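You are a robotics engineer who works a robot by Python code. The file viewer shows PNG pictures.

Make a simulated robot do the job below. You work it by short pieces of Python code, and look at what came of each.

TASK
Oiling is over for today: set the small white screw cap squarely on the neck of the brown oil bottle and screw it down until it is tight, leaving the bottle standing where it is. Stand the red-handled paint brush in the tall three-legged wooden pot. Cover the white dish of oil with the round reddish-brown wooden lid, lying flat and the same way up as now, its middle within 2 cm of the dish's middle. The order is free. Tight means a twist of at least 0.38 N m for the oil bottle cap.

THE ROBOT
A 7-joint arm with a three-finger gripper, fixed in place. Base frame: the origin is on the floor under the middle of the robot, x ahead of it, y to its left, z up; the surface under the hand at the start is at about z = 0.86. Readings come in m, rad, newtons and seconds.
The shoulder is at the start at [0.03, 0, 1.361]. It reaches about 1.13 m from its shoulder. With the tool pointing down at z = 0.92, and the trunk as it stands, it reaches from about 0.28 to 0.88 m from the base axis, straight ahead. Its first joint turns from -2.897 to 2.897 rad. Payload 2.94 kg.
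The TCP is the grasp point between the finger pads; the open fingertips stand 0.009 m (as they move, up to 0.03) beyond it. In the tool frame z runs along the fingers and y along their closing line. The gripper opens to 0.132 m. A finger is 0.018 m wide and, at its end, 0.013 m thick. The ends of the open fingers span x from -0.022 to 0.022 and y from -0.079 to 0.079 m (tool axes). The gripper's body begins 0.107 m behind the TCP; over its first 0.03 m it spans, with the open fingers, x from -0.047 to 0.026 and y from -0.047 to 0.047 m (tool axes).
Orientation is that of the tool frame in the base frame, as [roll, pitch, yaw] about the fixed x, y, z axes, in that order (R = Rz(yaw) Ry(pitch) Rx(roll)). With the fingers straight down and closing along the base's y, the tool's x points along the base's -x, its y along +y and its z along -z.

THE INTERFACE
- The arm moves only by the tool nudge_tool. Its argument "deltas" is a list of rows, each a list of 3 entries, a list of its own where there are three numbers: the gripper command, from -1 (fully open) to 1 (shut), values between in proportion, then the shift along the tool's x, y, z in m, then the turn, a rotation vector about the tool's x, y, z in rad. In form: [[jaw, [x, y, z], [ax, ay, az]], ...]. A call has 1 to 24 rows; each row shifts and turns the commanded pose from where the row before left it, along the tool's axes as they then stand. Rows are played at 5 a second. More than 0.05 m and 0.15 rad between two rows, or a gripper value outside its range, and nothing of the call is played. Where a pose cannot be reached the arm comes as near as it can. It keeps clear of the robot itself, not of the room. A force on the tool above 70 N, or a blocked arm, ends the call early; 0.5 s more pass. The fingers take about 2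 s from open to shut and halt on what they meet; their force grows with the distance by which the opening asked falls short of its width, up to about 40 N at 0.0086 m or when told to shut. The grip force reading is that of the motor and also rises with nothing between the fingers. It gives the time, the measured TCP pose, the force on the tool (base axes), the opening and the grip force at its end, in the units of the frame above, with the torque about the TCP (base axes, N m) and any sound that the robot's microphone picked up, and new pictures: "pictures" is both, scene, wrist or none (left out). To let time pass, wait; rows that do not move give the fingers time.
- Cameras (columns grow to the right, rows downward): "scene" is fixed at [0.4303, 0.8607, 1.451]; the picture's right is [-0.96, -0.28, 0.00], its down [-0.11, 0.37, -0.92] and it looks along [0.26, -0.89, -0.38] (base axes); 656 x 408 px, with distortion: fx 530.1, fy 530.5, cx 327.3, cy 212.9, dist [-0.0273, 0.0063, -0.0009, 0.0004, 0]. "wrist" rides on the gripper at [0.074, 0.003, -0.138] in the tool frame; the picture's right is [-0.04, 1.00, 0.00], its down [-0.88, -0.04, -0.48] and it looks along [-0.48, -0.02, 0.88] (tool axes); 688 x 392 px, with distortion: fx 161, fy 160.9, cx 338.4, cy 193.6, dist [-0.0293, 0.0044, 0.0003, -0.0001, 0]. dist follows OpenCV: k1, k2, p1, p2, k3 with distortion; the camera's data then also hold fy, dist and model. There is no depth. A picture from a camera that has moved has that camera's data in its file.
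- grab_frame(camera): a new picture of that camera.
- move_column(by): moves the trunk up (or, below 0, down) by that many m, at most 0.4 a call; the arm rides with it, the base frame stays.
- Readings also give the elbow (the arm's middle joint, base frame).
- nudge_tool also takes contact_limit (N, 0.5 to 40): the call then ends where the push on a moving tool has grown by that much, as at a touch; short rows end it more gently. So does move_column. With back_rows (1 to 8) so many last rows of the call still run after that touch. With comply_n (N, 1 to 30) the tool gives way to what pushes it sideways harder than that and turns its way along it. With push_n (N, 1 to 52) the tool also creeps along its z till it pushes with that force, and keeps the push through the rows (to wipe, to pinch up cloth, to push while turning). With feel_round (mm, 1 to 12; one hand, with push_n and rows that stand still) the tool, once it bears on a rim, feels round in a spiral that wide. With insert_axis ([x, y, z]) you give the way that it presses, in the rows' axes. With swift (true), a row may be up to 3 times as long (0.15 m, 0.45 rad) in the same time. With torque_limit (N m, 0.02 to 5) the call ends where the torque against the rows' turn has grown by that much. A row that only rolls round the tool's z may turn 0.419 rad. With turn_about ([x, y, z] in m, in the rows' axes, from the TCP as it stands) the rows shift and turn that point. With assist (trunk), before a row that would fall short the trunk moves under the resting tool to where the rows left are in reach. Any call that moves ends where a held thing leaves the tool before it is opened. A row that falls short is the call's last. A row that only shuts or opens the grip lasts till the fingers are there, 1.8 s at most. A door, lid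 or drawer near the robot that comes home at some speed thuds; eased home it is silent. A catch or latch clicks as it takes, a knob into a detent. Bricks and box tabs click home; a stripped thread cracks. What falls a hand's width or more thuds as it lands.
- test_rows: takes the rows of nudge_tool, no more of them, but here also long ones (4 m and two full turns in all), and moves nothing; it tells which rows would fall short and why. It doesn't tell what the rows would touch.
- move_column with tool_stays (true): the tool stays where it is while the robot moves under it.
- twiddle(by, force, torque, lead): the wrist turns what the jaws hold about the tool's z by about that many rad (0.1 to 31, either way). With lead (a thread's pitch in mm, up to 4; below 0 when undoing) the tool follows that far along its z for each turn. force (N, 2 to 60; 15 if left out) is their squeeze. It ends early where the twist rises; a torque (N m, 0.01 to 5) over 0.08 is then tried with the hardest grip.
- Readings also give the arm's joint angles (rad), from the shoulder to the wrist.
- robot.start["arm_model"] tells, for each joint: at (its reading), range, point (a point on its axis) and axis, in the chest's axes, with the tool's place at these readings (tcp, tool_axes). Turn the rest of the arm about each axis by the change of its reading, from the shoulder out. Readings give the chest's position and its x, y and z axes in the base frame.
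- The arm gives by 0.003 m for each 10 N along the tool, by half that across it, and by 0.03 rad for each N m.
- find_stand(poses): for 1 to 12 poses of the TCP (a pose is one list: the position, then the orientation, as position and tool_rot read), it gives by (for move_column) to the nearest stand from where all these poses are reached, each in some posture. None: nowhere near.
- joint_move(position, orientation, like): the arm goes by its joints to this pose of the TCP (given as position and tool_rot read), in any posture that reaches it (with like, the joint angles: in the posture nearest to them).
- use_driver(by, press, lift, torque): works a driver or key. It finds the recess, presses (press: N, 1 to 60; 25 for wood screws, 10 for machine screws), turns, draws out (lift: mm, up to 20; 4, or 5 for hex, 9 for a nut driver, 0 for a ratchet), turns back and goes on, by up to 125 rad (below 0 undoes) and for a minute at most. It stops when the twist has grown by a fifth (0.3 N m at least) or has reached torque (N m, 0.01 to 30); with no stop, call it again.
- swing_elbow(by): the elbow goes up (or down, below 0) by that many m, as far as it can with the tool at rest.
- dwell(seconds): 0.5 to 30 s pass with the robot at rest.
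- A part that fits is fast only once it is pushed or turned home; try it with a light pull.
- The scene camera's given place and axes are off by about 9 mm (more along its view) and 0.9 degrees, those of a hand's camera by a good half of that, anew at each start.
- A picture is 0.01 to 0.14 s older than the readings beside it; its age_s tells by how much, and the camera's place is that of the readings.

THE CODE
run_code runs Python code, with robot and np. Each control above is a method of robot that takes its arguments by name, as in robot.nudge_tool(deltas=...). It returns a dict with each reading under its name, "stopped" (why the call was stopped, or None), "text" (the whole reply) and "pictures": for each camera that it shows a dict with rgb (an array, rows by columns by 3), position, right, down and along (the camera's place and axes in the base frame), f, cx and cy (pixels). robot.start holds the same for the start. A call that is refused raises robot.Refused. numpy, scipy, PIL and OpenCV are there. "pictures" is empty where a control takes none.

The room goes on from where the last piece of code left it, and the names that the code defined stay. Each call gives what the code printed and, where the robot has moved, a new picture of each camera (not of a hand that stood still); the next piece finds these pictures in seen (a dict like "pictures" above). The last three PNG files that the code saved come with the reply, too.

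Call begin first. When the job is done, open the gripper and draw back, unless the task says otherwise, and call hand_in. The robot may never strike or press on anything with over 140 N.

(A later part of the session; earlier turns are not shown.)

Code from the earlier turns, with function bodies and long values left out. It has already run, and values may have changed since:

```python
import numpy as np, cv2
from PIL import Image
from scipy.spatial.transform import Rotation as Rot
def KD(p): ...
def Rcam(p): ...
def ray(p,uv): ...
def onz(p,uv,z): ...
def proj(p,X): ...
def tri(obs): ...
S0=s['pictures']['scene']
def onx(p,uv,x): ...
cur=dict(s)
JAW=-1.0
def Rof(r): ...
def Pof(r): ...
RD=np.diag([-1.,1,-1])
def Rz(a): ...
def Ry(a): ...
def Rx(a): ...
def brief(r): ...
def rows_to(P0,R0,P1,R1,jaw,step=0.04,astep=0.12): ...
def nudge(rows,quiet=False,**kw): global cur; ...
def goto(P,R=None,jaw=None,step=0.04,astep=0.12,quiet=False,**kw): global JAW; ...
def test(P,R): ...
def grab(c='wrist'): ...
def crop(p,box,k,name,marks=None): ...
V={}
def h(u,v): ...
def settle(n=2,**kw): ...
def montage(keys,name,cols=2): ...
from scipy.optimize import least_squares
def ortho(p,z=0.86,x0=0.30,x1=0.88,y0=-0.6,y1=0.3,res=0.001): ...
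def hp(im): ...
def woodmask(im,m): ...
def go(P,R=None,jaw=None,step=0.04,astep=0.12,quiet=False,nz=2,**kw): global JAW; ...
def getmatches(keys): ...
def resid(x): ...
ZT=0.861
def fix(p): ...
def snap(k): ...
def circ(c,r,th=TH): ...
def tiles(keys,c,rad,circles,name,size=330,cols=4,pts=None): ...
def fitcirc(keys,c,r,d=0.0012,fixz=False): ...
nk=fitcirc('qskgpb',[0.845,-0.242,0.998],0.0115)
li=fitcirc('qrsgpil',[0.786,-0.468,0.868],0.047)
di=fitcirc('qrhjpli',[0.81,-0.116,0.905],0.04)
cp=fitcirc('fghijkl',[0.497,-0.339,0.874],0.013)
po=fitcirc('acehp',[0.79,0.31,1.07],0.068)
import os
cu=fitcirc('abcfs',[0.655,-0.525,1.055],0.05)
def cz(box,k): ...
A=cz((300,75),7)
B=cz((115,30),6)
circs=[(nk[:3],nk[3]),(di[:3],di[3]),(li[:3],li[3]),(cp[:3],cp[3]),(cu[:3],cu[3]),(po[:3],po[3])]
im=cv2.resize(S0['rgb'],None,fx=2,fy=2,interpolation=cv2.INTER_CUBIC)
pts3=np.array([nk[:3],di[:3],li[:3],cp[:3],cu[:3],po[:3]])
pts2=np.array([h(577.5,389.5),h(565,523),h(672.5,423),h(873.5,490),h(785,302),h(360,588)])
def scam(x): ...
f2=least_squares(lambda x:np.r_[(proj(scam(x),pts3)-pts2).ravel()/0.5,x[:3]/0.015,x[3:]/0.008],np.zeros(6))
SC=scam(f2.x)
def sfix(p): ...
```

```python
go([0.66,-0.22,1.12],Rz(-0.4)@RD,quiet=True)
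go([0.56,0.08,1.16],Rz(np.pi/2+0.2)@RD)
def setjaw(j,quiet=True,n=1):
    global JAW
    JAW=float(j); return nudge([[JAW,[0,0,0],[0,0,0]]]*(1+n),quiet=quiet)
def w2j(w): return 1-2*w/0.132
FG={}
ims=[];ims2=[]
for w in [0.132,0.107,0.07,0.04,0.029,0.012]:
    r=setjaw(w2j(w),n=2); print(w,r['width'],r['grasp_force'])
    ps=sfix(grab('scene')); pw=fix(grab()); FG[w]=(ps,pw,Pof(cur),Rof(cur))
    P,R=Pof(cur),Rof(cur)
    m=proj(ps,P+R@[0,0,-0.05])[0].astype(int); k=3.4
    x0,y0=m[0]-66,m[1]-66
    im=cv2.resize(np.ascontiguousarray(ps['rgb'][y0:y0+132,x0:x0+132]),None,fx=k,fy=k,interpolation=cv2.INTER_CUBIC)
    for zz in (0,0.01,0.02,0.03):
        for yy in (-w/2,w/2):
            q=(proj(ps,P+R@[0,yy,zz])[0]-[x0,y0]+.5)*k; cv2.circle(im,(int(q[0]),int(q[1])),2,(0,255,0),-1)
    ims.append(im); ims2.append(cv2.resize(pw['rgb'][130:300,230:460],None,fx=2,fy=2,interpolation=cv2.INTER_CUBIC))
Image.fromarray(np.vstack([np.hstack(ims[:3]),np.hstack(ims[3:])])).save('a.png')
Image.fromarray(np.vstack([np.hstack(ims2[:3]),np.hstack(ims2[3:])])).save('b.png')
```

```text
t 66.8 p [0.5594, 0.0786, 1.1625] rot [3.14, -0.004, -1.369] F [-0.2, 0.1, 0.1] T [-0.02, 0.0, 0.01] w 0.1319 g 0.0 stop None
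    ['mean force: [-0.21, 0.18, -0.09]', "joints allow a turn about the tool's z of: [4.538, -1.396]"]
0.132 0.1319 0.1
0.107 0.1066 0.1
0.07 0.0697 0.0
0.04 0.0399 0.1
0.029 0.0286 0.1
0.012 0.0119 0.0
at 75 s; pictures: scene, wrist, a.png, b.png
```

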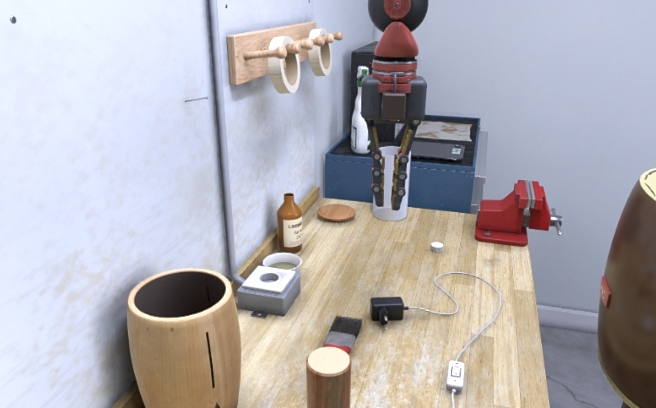

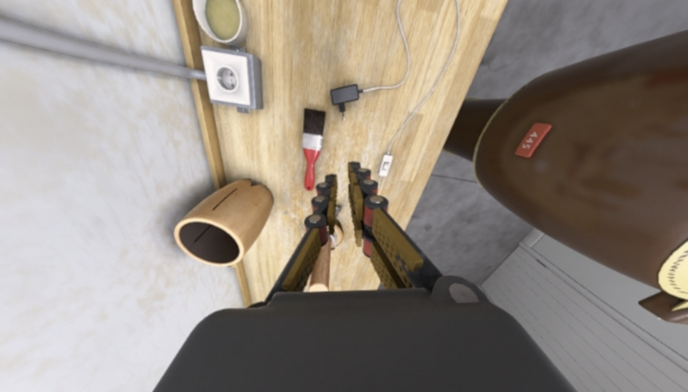

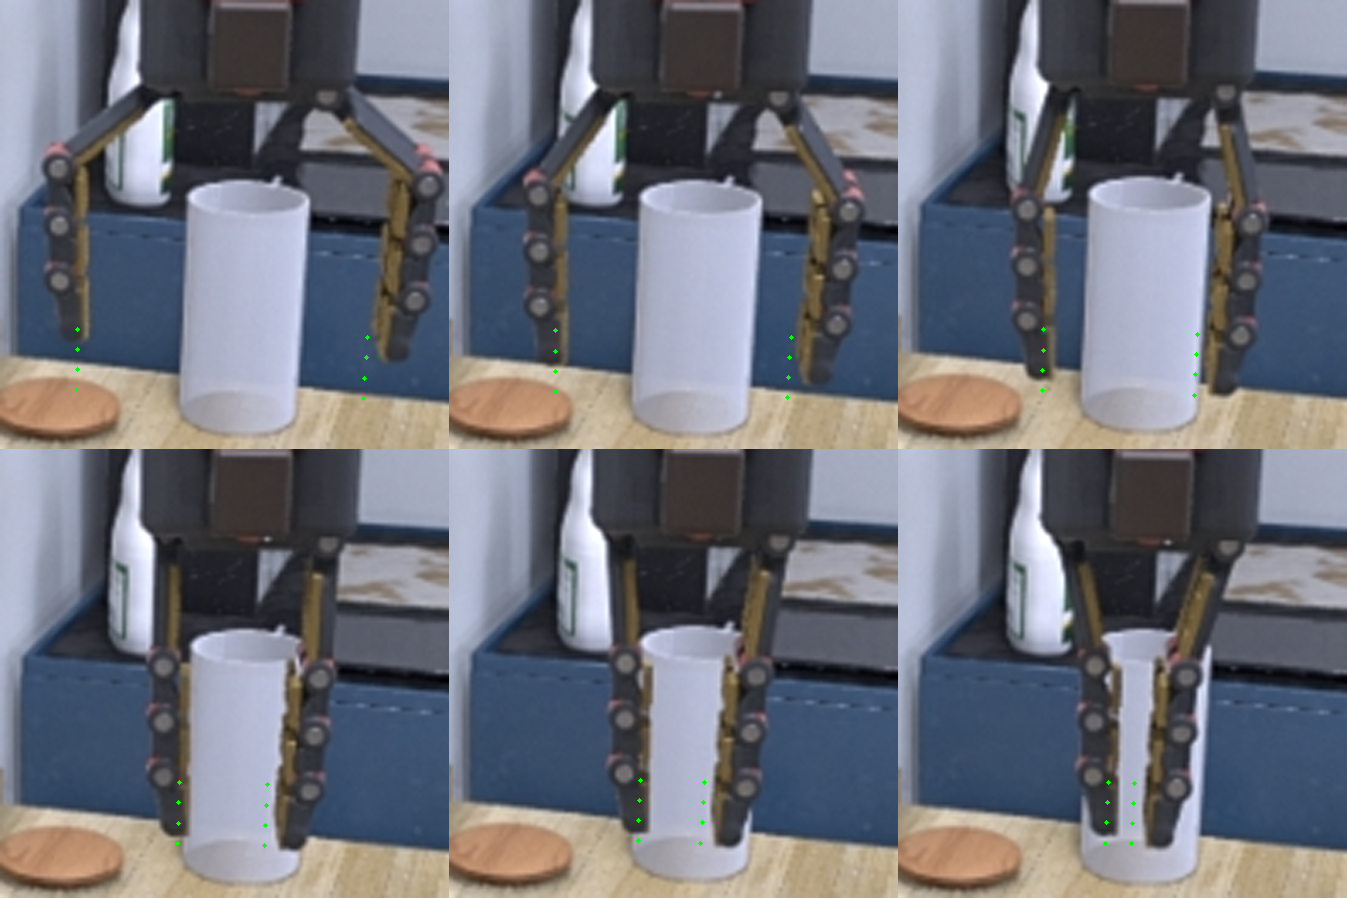

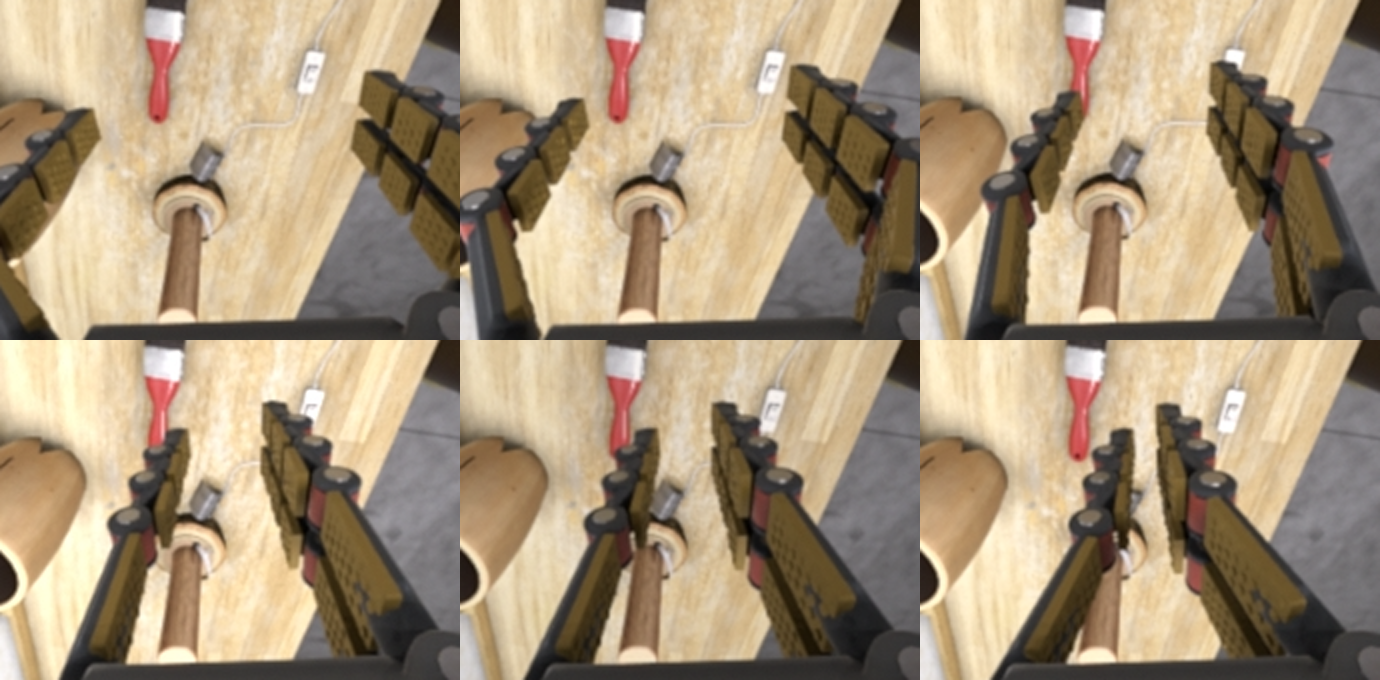

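```python
def eul(R): return Rot.from_matrix(R).as_euler('xyz').tolist()
def fs(lst):
    r=robot.find_stand(poses=[list(map(float,P))+eul(R) for P,R in lst]); return r['text']
print('lid vert',fs([([0.79,-0.469,0.885],Rz(-np.pi/2)@RD)]))
for t in (0.1,0.2,0.3): print('lid tilt',t,fs([([0.79,-0.469,0.885],Rz(-0.6)@Ry(-t)@RD)]))
print('dish vert',fs([([0.81,-0.12,0.925],Rz(-np.pi/2)@RD)]))
print('neck',fs([([0.835,-0.243,1.02],Rz(a)@Ry(-0.4)@RD) for a in (-0.7,0,0.7)]))
print(cur['text'])
```

```text
lid vert by: None
lid tilt 0.1 by: None
lid tilt 0.2 by: None
lid tilt 0.3 by: -0.2
dish vert by: -0.1
neck by: -0.1
t: 74.5
position: [0.5603, 0.0785, 1.162]
tool_rot: [-3.14, 0.003, -1.369]
wrist_force: [-0.3, -0.3, 0.7]
mean force: [0.01, 0.18, -0.02]
wrist_torque: [-0.01, -0.03, -0.04]
width: 0.0119
grasp_force: 0.0
joint angles: [-0.143, 0.243, 0.48, 1.728, 0.005, 0.686, -1.632]
elbow: [0.2613, 0.0339, 1.7261]
joints allow a turn about the tool's z of: [4.538, -1.396]
trunk travel left (down, up): [-0.431, 0.109]
chest position: [0.0055, 0.0017, 1.3662]
chest axes: [[1.0, 0.0, -0.0045], [0.0, 1.0, -0.0015], [0.0045, 0.0015, 1.0]]
at 75 s; pictures: scene, wrist
```

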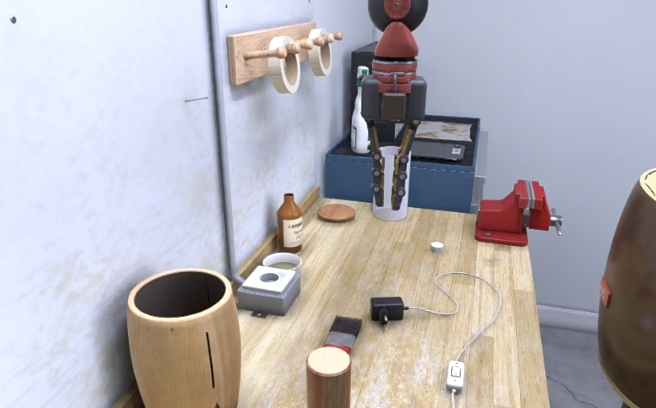

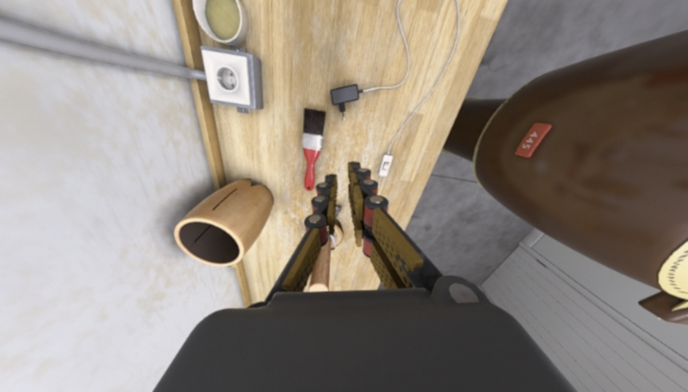

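```python
go([0.62,-0.25,1.0],RD,jaw=w2j(0.029))
r=robot.move_column(by=-0.2,tool_stays=True); cur=r; brief(r); print(r['elbow'],r['chest position'],r['joint angles'])
def approach(d,dist,step=0.001,lim=3,**kw):
    d=np.array(d,float); d/=np.linalg.norm(d); n=int(round(dist/step)); v=(Rof(cur).T@d*step).tolist()
    while n>0:
        k=min(n,24); r=nudge([[JAW,v,[0,0,0]]]*k,quiet=True,contact_limit=lim,**kw); n-=k
        if r['stopped']: break
    brief(r); return r
go([0.62,-0.28,0.90],RD)
approach([0,0,-1],0.014,0.001,3)
r=settle(3); brief(r)
```

```text
t 79.0 p [0.6204, -0.25, 1.0019] rot [-3.141, -0.004, 3.141] F [0.4, -0.3, -0.3] T [-0.01, 0.01, -0.03] w 0.0288 g 0.1 stop None
    ['mean force: [0.15, -0.14, -0.07]', "joints allow a turn about the tool's z of: [3.316, -2.618]"]
t 84.4 p [0.6203, -0.2504, 1.002] rot [-3.141, -0.004, 3.141] F [-0.9, 0.6, -0.7] T [0.02, -0.01, 0.02] w 0.0288 g 0.0 stop None
[0.2893, -0.1089, 1.4948] [0.0052, -0.0014, 1.1652] [0.401, 0.4, 0.443, 1.379, -0.002, 0.918, -0.4]
t 85.8 p [0.6195, -0.2796, 0.8976] rot [-3.14, -0.001, -3.141] F [0.0, -0.9, -0.3] T [-0.01, 0.02, 0.0] w 0.0288 g 0.1 stop None
    ['mean force: [0.52, -0.28, -0.73]', "joints allow a turn about the tool's z of: [3.316, -2.443]"]
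t 88.6 p [0.6208, -0.279, 0.8896] rot [-3.14, -0.001, -3.141] F [0.4, 0.2, -0.1] T [0.02, -0.03, 0.01] w 0.0288 g 0.2 stop stopped in row 12: the force on the tool changed by as much as was asked; the commanded pose now lies on the row's line, as far along as the tool got
    ["joints allow a turn about the tool's z of: [3.316, -2.443]", "stopped in row 12: the force on the tool changed by as much as was asked; the commanded pose now lies on the row's line, as far along as the tool got"]
t 89.3 p [0.621, -0.2796, 0.8898] rot [-3.14, -0.001, -3.141] F [-0.3, 0.1, 0.2] T [-0.02, -0.01, 0.02] w 0.0288 g 0.1 stop None
    ['mean force: [0.1, -0.1, 0.08]', "joints allow a turn about the tool's z of: [3.316, -2.443]"]
at 89 s; pictures: scene, wrist
```

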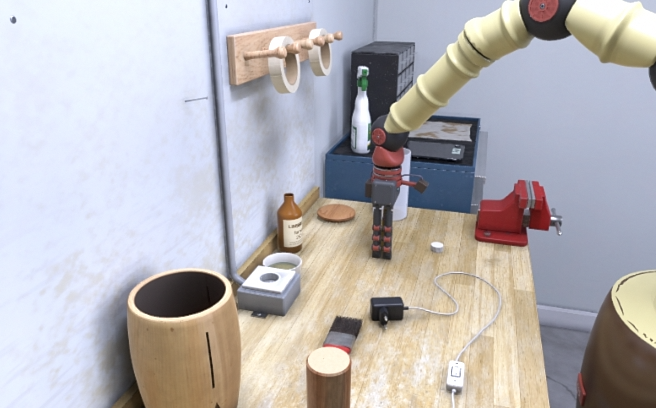

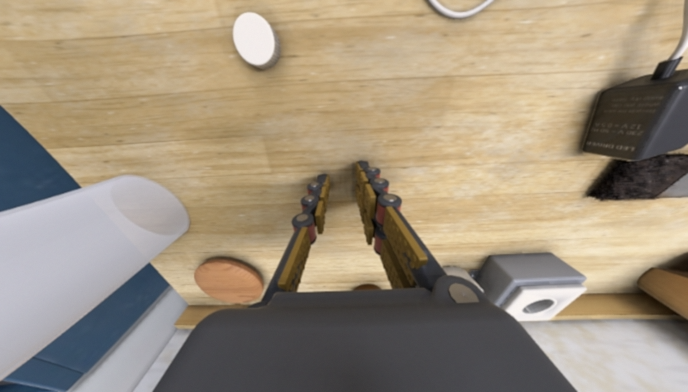

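```python
snap('t')
go([0.62,-0.28,0.90],RD,quiet=True); setjaw(w2j(0.108),n=1)
go([0.62,-0.28,0.888],RD)
approach([0,0,-1],0.014,0.001,3); snap('u')
go([0.62,-0.28,0.93],RD,quiet=True)
go([0.68,-0.37,0.93],Rz(-0.45)@Ry(-0.7)@RD); snap('v')
tiles('tuv',li[:3],0.07,[],'a.png',size=450,cols=3)
tiles('tuv',cp[:3],0.025,[(cp[:3],cp[3])],'b.png',size=450,cols=3)
```

```text
t 92.9 p [0.6203, -0.2798, 0.8902] rot [3.135, 0.002, -3.141] F [0.4, 0.0, 0.5] T [0.02, -0.03, -0.05] w 0.1076 g 0.0 stop None
    ['mean force: [0.4, -0.04, -0.51]', "joints allow a turn about the tool's z of: [3.316, -2.443]"]
t 96.1 p [0.6193, -0.2803, 0.8794] rot [3.136, 0.003, 3.141] F [-0.1, 0.1, 0.8] T [-0.04, -0.02, -0.01] w 0.1076 g 0.3 stop stopped in row 13: the force on the tool changed by as much as was asked; the commanded pose now lies on the row's line, as far along as the tool got
    ["joints allow a turn about the tool's z of: [3.316, -2.443]", "stopped in row 13: the force on the tool changed by as much as was asked; the commanded pose now lies on the row's line, as far along as the tool got"]
t 99.5 p [0.6798, -0.371, 0.9314] rot [3.14, 0.697, 2.69] F [-0.4, 0.3, 0.4] T [0.03, -0.02, -0.04] w 0.1076 g 0.0 stop None
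    ['mean force: [0.39, -0.37, -0.08]', "joints allow a turn about the tool's z of: [5.76, -2.793]"]
at 100 s; pictures: scene, wrist, a.png, b.png
```

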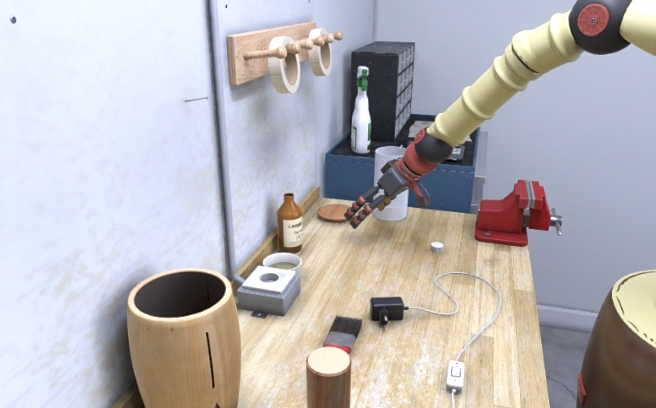

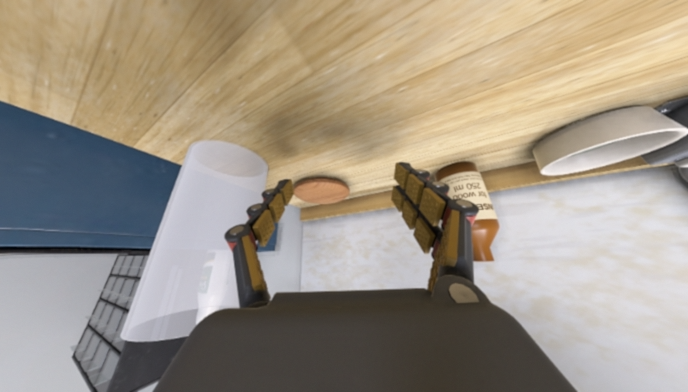

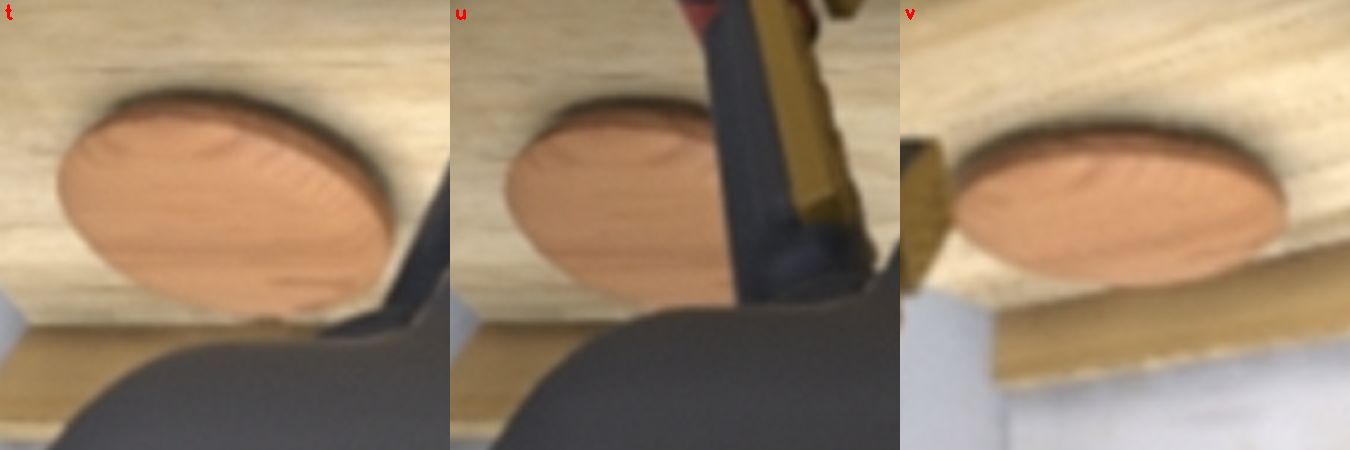

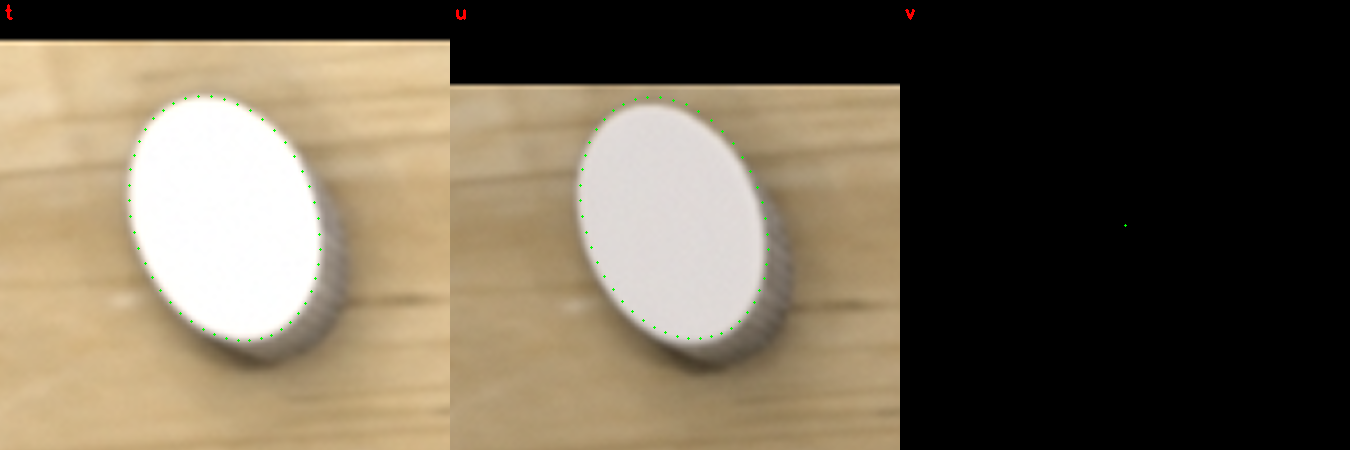

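```python
RL=Rz(-0.45)@Ry(-0.3)@RD
PL=np.array([li[0],li[1],0.872])-RL@[0,0,0.0143]; print(PL)
test(PL+[0,0,0.04],RL); test(PL,RL)
go([0.73,-0.41,0.95],RL,jaw=w2j(0.126))
go(PL+[0,0,0.035],RL,step=0.02); snap('w'); print(cur['joint angles'],cur['elbow'])
l2=fitcirc('wsq',li[:3],li[3],fixz=True); print(l2)
tiles('w',li[:3],0.09,[(li[:3],li[3])],'a.png',size=700,cols=1)
```

```text
[ 0.7863 -0.4668  0.8857]
every row is in reach
every row is in reach
t 101.4 p [0.7303, -0.4097, 0.9486] rot [-3.141, 0.296, 2.694] F [-1.1, 0.3, 0.6] T [0.03, 0.02, -0.02] w 0.1255 g 0.0 stop None
    ['mean force: [-0.08, 0.14, -0.01]', "joints allow a turn about the tool's z of: [3.142, -2.793]"]
t 103.1 p [0.7863, -0.465, 0.9231] rot [3.141, 0.304, 2.685] F [-0.1, 0.5, 0.5] T [-0.02, -0.01, 0.01] w 0.1255 g 0.1 stop None
    ['mean force: [0.54, -0.51, 0.03]', "joints allow a turn about the tool's z of: [3.142, -2.793]"]
[0.564, 1.079, 0.009, 0.951, 0.047, 0.796, -0.138] [0.38, -0.2238, 1.3323]
[ 0.7909 -0.4702  0.877   0.0539]
at 103 s; pictures: scene, wrist, a.png
```

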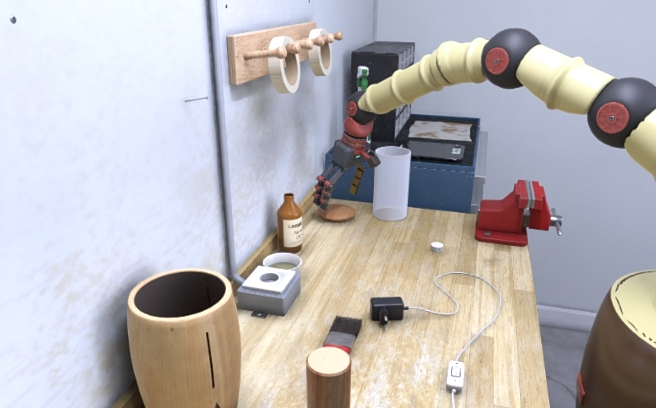

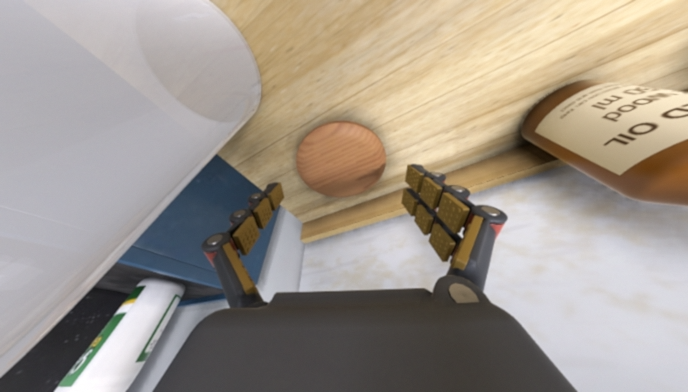

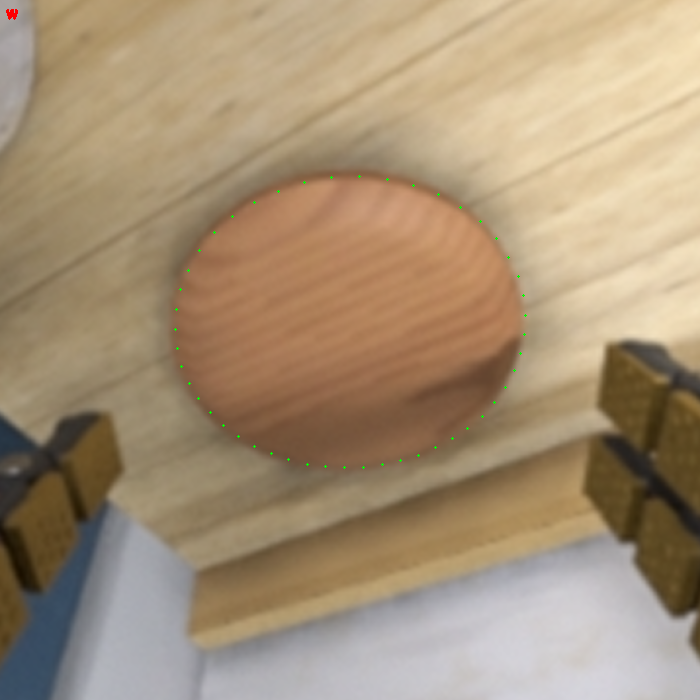

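```python
PL=np.array([0.7903,-0.4692,0.872])-RL@[0,0,0.0143]
go(PL+[0,0,0.006],RL,step=0.01,contact_limit=6)
go(PL,RL,step=0.002,contact_limit=4)
r=setjaw(w2j(0.114),quiet=False,n=2)
r=setjaw(w2j(0.102),quiet=False,n=3)
snap('x'); tiles('x',li[:3],0.09,[(li[:3],li[3])],'a.png',size=700,cols=1)
```

```text
t 105.1 p [0.7868, -0.4703, 0.8896] rot [-3.141, 0.299, 2.696] F [-0.6, -0.1, 0.3] T [-0.01, 0.02, 0.01] w 0.1255 g 0.1 stop None
    ['mean force: [0.03, -0.13, -0.34]', "joints allow a turn about the tool's z of: [3.142, -2.793]"]
t 106.3 p [0.7868, -0.4677, 0.8864] rot [3.141, 0.302, 2.697] F [0.6, 0.7, 0.3] T [0.01, 0.01, 0.03] w 0.1255 g 0.0 stop None
    ['mean force: [0.12, 0.01, -0.23]', "joints allow a turn about the tool's z of: [3.142, -2.793]"]
t 107.5 p [0.7867, -0.4679, 0.8866] rot [3.142, 0.298, 2.691] F [0.2, -0.1, -0.2] T [0.03, -0.02, -0.01] w 0.1136 g 0.1 stop None
    ['mean force: [-0.13, -0.01, 0.12]', "joints allow a turn about the tool's z of: [3.142, -2.793]"]
t 109.1 p [0.7859, -0.4682, 0.8857] rot [3.14, 0.296, 2.692] F [-1.1, 0.0, 0.4] T [0.05, -0.01, 0.03] w 0.107 g 18.8 stop None
    ['mean force: [0.09, -0.37, 0.14]', "joints allow a turn about the tool's z of: [3.142, -2.793]"]
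at 109 s; pictures: scene, wrist, a.png
```

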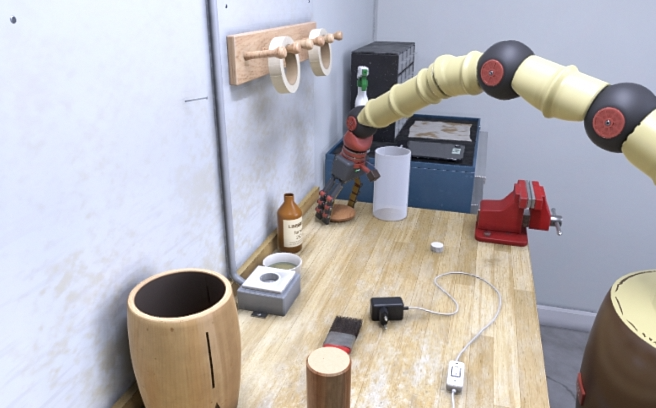

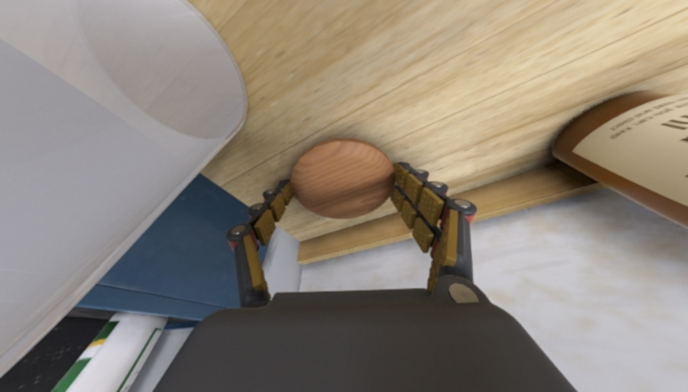

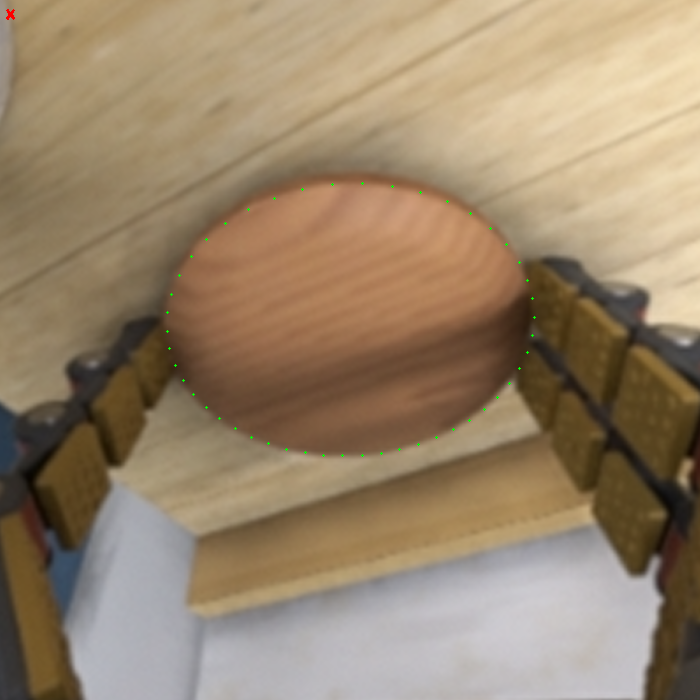

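```python
Pg,Rg=Pof(cur),Rof(cur); LID_T=Rg.T@(np.array([0.7903,-0.4692,0.8758])-Pg); print(LID_T)
go(Pg+[0,0,0.015],RL,step=0.005)
go(Pg+[-0.02,0.03,0.07],RL,step=0.015); snap('y')
c=Pof(cur)+Rof(cur)@LID_T
tiles(['y',sfix(grab('scene'))],c,0.08,[(c,li[3])],'a.png',size=650,cols=2)
```

```text
[-0.0013  0.001   0.0108]
t 110.2 p [0.7865, -0.4673, 0.9001] rot [-3.137, 0.301, 2.693] F [0.4, 0.5, -0.9] T [0.02, -0.01, 0.01] w 0.107 g 18.7 stop None
    ['mean force: [-0.25, -0.16, -1.03]', "joints allow a turn about the tool's z of: [3.142, -2.793]"]
t 112.0 p [0.7669, -0.4379, 0.9573] rot [3.141, 0.297, 2.69] F [-0.2, -0.2, -1.7] T [0.0, -0.01, 0.0] w 0.107 g 18.7 stop None
    ['mean force: [-0.51, 0.46, -0.92]', "joints allow a turn about the tool's z of: [3.142, -2.793]"]
at 112 s; pictures: scene, wrist, a.png
```

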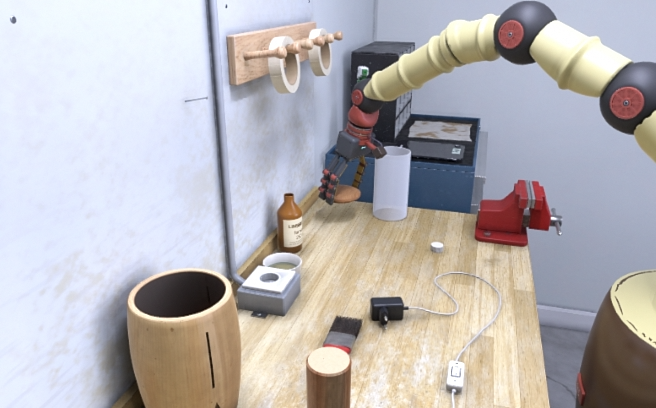

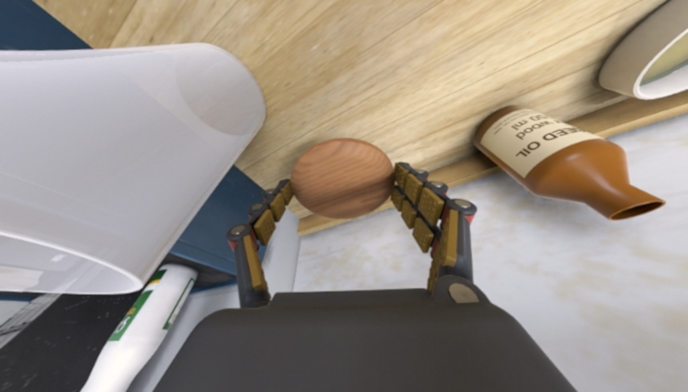

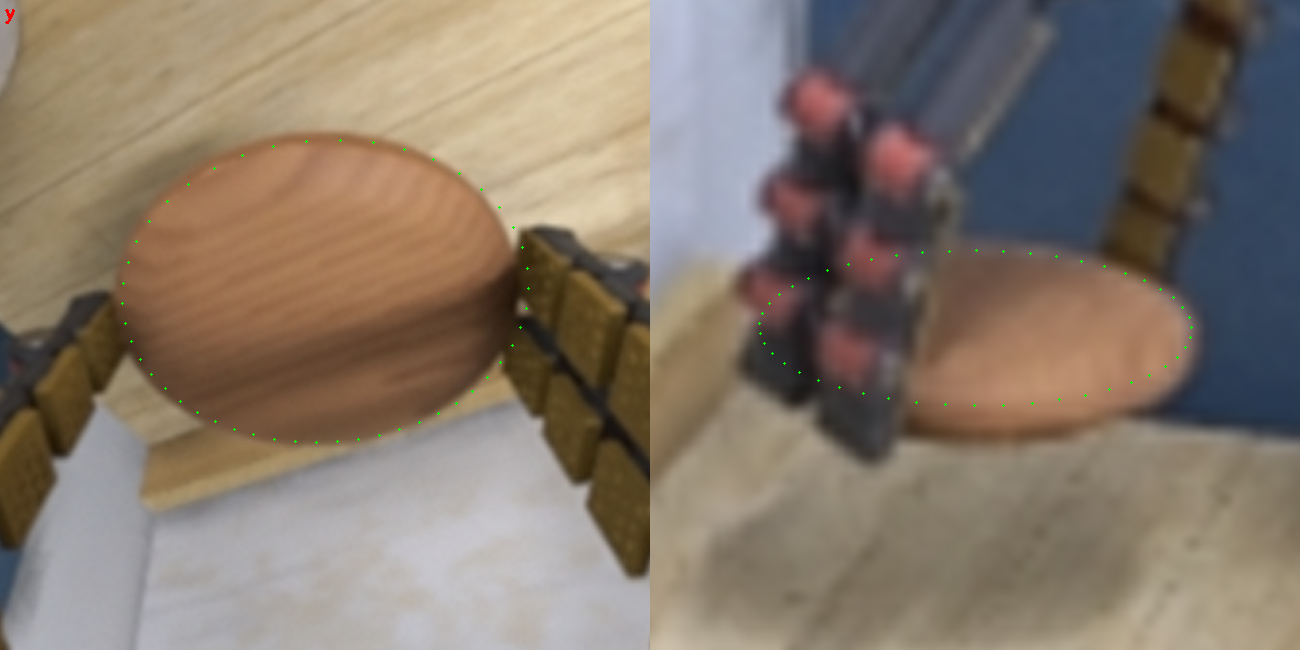

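```python
RD2=Rz(-np.pi/2+0.27)@Ry(-0.3)@RD
go([0.69,-0.34,0.98],RL,step=0.025)
go([0.68,-0.20,0.98],Rz(-0.9)@Ry(-0.3)@RD,step=0.025,astep=0.08)
go([0.72,-0.12,0.98],RD2,step=0.025,astep=0.08)
LID_T=np.array([-0.0008,0.0,0.0108])
PD=np.array([0.811,-0.119,0.9022+0.0152])-RD2@LID_T; print(PD)
test(PD,RD2)
go(PD+[-0.02,0,0.04],RD2,step=0.02); snap('z'); print(cur['joint angles'],cur['elbow'])
c=Pof(cur)+Rof(cur)@LID_T
tiles(['z',sfix(grab('scene'))],c,0.12,[(c,li[3]),(di[:3],di[3])],'a.png',size=650,cols=2)
```

```text
t 113.9 p [0.6899, -0.3387, 0.9799] rot [3.14, 0.304, 2.688] F [0.0, -0.2, -0.6] T [0.0, -0.04, -0.04] w 0.107 g 18.7 stop None
    ['mean force: [-0.18, 0.16, -0.65]', "joints allow a turn about the tool's z of: [2.967, -2.967]"]
t 115.8 p [0.6764, -0.2027, 0.9784] rot [3.139, 0.299, 2.247] F [0.0, -0.3, -0.6] T [0.02, 0.03, 0.01] w 0.107 g 18.2 stop None
    ['mean force: [0.06, 0.49, -0.85]', "joints allow a turn about the tool's z of: [2.094, -3.84]"]
t 118.3 p [0.7221, -0.1184, 0.9805] rot [3.137, 0.307, 1.836] F [-0.1, 0.3, -0.8] T [0.01, -0.02, 0.0] w 0.107 g 18.9 stop None
    ['mean force: [0.13, -0.11, -1.23]', "joints allow a turn about the tool's z of: [1.396, -4.363]"]
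[ 0.8099 -0.1152  0.9275]
every row is in reach
t 119.8 p [0.7909, -0.1159, 0.9689] rot [-3.136, 0.298, 1.836] F [0.6, -0.8, -1.2] T [0.04, 0.02, -0.02] w 0.107 g 18.0 stop None
    ['mean force: [0.54, -0.6, -1.25]', "joints allow a turn about the tool's z of: [1.571, -4.363]"]
[0.054, 0.785, 0.159, 1.192, -0.354, 0.937, 1.45] [0.391, -0.0194, 1.4174]
at 120 s; pictures: scene, wrist, a.png
```

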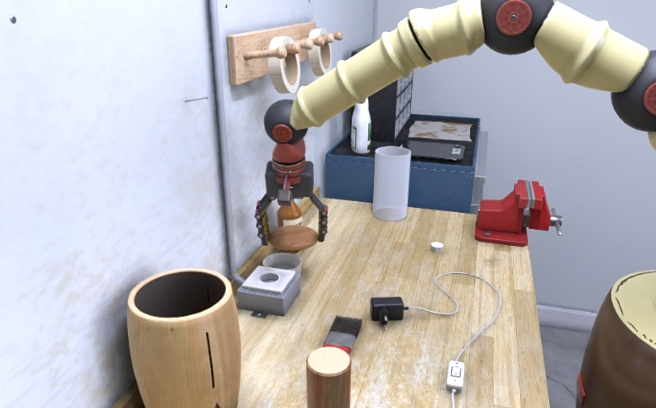

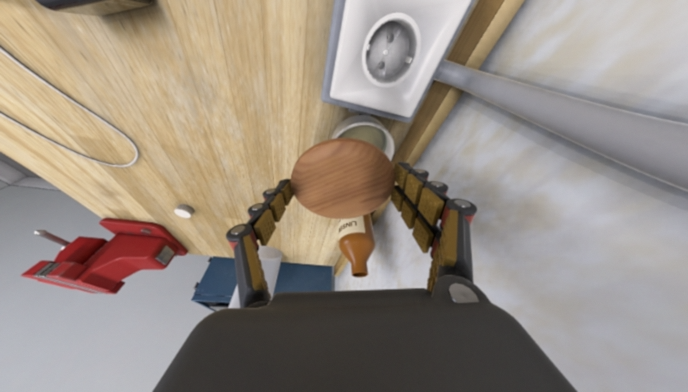

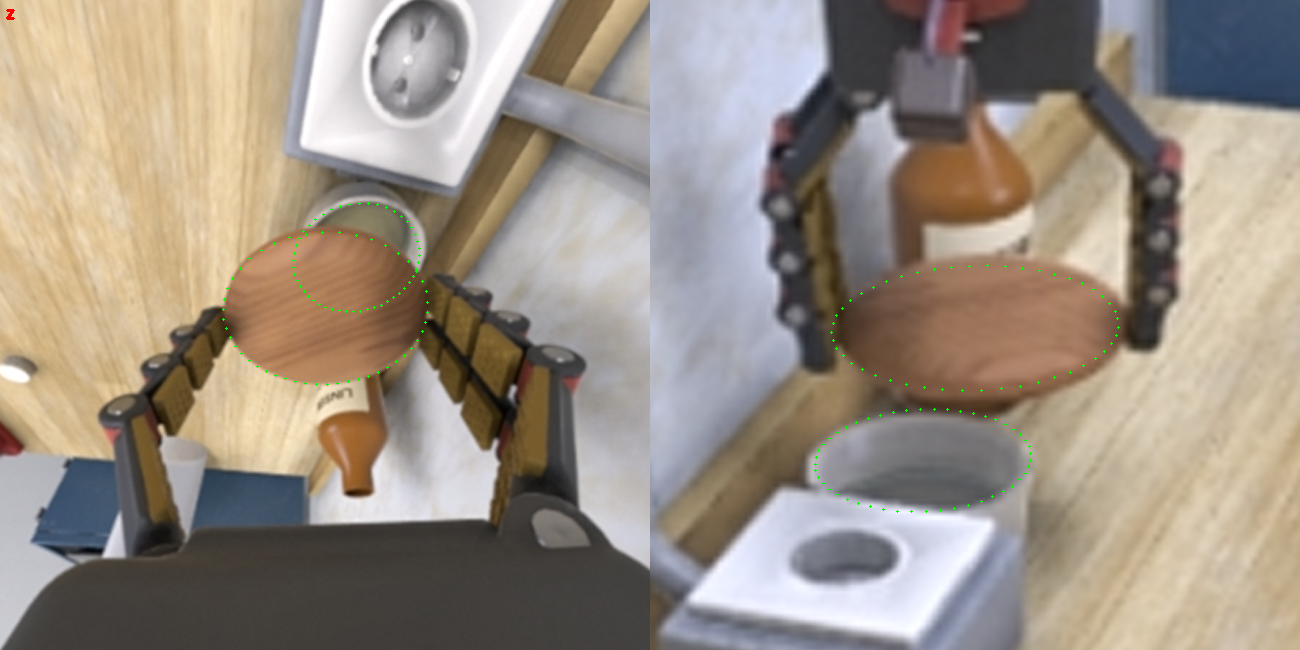

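```python
PD=np.array([0.812,-0.1185,0.9022+0.0152])-RD2@LID_T
go(PD+[0,0,0.02],RD2,step=0.006,contact_limit=4)
go(PD+[0,0,0.007],RD2,step=0.003,contact_limit=3)
print('lid c',Pof(cur)+Rof(cur)@LID_T)
approach([0,0,-1],0.016,0.0008,2.5)
r=settle(3); brief(r); snap('z2')
c=Pof(cur)+Rof(cur)@LID_T; print('lid c',c)
tiles(['z2',sfix(grab('scene'))],c,0.10,[(c,li[3]),(di[:3],di[3])],'a.png',size=650,cols=2)
```

```text
t 121.5 p [0.81, -0.1142, 0.9447] rot [3.138, 0.297, 1.844] F [0.0, -0.7, -0.5] T [-0.01, -0.04, 0.04] w 0.107 g 18.3 stop None
    ['mean force: [0.48, 0.14, -0.79]', "joints allow a turn about the tool's z of: [1.571, -4.363]"]
t 122.9 p [0.8116, -0.1147, 0.9349] rot [3.138, 0.297, 1.844] F [0.8, -0.2, -1.6] T [-0.02, 0.01, -0.02] w 0.107 g 18.7 stop None
    ['mean force: [0.07, -0.05, -1.03]', "joints allow a turn about the tool's z of: [1.571, -4.363]"]
lid c [ 0.8127 -0.1185  0.9248]
t 127.8 p [0.8111, -0.1159, 0.9202] rot [3.14, 0.297, 1.844] F [1.0, 1.1, -0.1] T [0.01, -0.14, -0.02] w 0.107 g 18.7 stop stopped in row 20: the force on the tool changed by as much as was asked; the commanded pose now lies on the row's line, as far along as the tool got
    ["joints allow a turn about the tool's z of: [1.571, -4.363]", "stopped in row 20: the force on the tool changed by as much as was asked; the commanded pose now lies on the row's line, as far along as the tool got"]
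t 128.4 p [0.8109, -0.1159, 0.9202] rot [3.14, 0.296, 1.843] F [0.8, 0.8, -1.0] T [-0.03, -0.01, 0.01] w 0.107 g 18.2 stop None
    ['mean force: [0.18, 0.2, -0.41]', "joints allow a turn about the tool's z of: [1.571, -4.363]"]
lid c [ 0.812  -0.1197  0.9101]
at 128 s; pictures: scene, wrist, a.png
```

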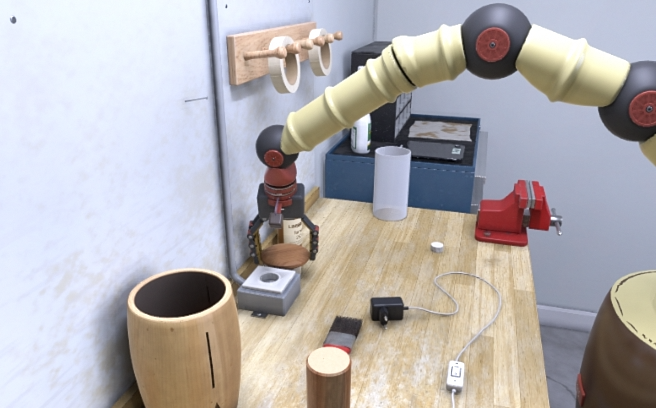

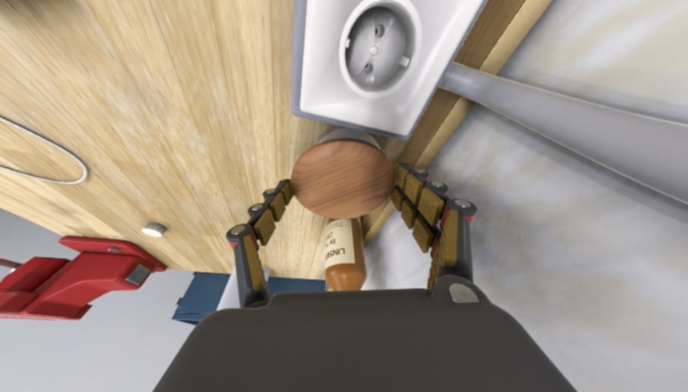

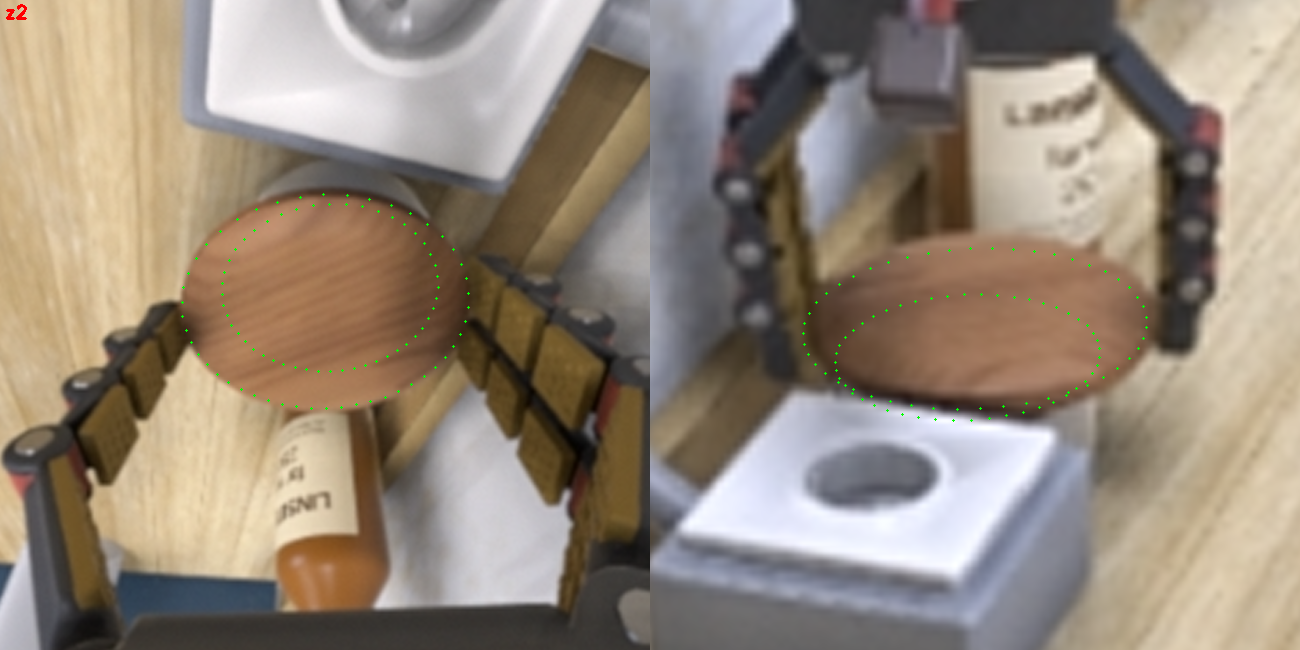

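```python
def ft(n=6):
    global cur
    F=[];T=[]
    for i in range(n):
        r=robot.dwell(seconds=0.5); cur=r; F.append(r.get('mean force',r['wrist_force']));T.append(r['wrist_torque'])
    F=np.mean(F,0);T=np.mean(T,0); print('p',r['position'],'F',F,'T',T); return F,T
def rel(d,R=None,n=1,nz=2,quiet=True,**kw):
    v=(Rof(cur).T@np.array(d,float)/n).tolist()
    return nudge([[JAW,v,[0,0,0]]]*n+[[JAW,[0,0,0],[0,0,0]]]*nz,quiet=quiet,**kw)
ft()
rel([0,0,-0.001]); ft()
rel([0,0,-0.0007]); ft()
snap('z3')
c=Pof(cur)+Rof(cur)@LID_T; print('lid c',c)
tiles(['z3',sfix(grab('scene'))],c,0.10,[],'a.png',size=650,cols=2)
```

```text
p [0.8109, -0.116, 0.9202] F [-0.1183  0.0767 -0.5283] T [-0.0133 -0.0283 -0.0067]
p [0.8111, -0.1159, 0.9202] F [-0.5667 -0.5567  2.3117] T [-0.02   -0.0033 -0.0183]
p [0.8114, -0.1157, 0.9202] F [-1.5233 -0.715   4.185 ] T [-0.035   0.0233 -0.0117]
lid c [ 0.8125 -0.1195  0.9101]
at 139 s; pictures: scene, wrist, a.png
```

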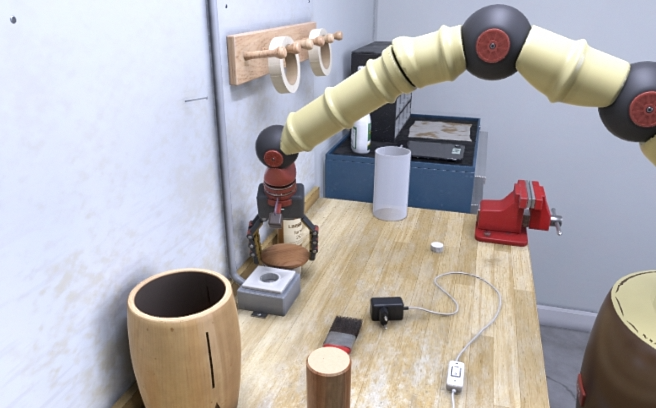

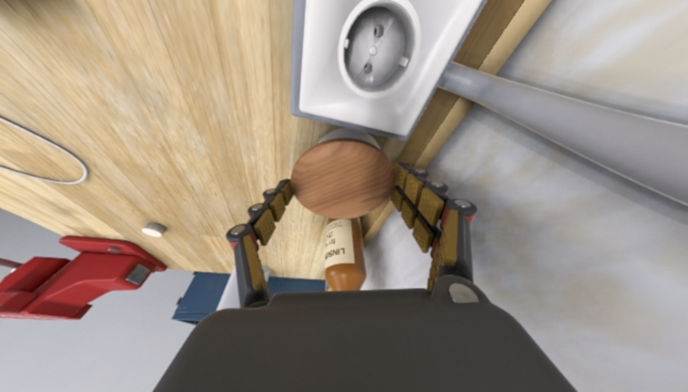

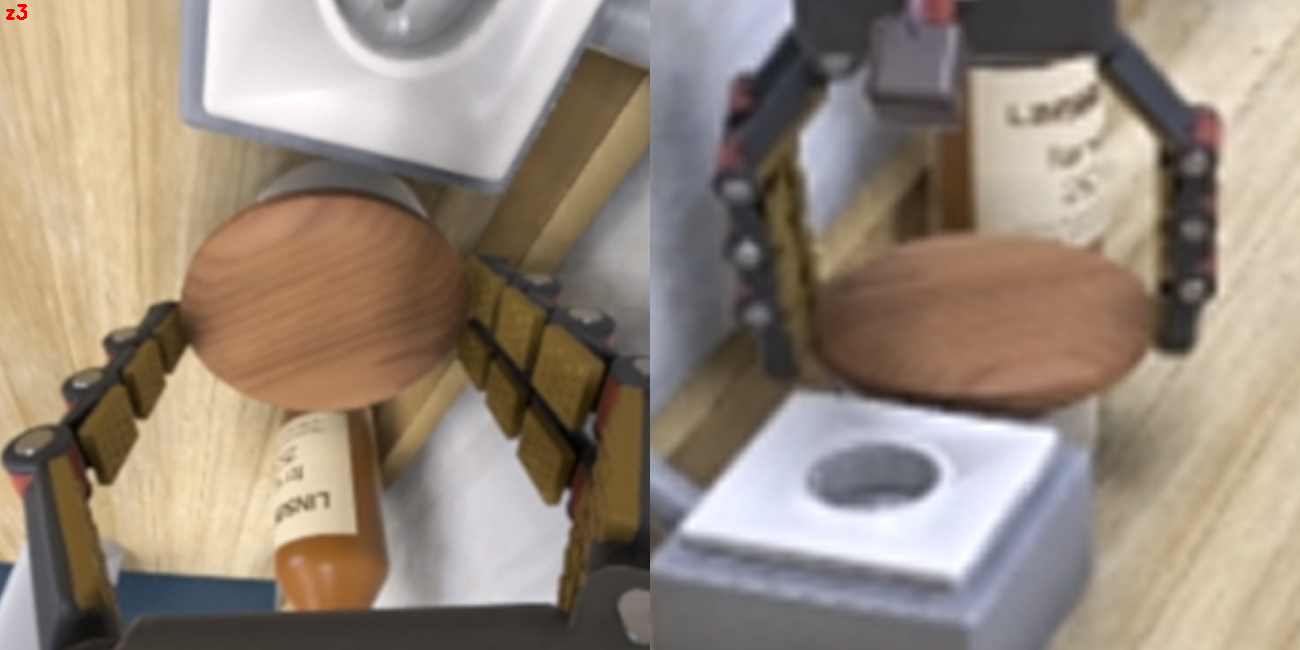

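```python
rel([0,0,0.0013])
r=setjaw(w2j(0.115),quiet=False,n=3)
P=Pof(cur)
go(P+[0,0,0.03],RD2,step=0.005,contact_limit=4)
go([0.75,-0.11,0.98],RD2,step=0.02); snap('A')
go([0.72,-0.13,0.96],Ry(-0.5)@RD,step=0.02); snap('B')
c=[0.812,-0.119,0.912]
l3=fitcirc(['A','B'],c,0.0535); print(l3)
tiles(['A','B',sfix(grab('scene'))],c,0.09,[(l3[:3],l3[3])],'a.png',size=450,cols=3)
```

```text
t 141.0 p [0.8103, -0.1162, 0.9204] rot [3.141, 0.297, 1.844] F [-0.9, -0.5, 0.8] T [0.01, 0.0, -0.02] w 0.1143 g 0.1 stop None
    ['mean force: [0.49, 0.08, 0.74]', "joints allow a turn about the tool's z of: [1.571, -4.363]"]
t 142.8 p [0.8119, -0.1165, 0.9503] rot [3.141, 0.306, 1.835] F [0.0, -0.8, 0.4] T [0.02, -0.03, -0.03] w 0.1143 g 0.2 stop None
    ['mean force: [0.02, 0.91, 0.24]', "joints allow a turn about the tool's z of: [1.571, -4.363]"]
t 144.4 p [0.7504, -0.1098, 0.9817] rot [-3.137, 0.302, 1.849] F [-0.1, -0.3, -0.5] T [-0.02, -0.05, -0.01] w 0.1143 g 0.0 stop None
    ['mean force: [-0.18, 0.07, 0.01]', "joints allow a turn about the tool's z of: [1.571, -4.363]"]
t 147.5 p [0.7188, -0.1313, 0.9572] rot [3.137, 0.499, 3.138] F [0.5, -0.1, 0.2] T [-0.01, 0.03, -0.03] w 0.1143 g 0.0 stop None
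    ['mean force: [0.56, -0.11, -0.06]', "joints allow a turn about the tool's z of: [3.84, -2.443]"]
[ 0.8104 -0.1192  0.9111  0.0541]
at 148 s; pictures: scene, wrist, a.png
```

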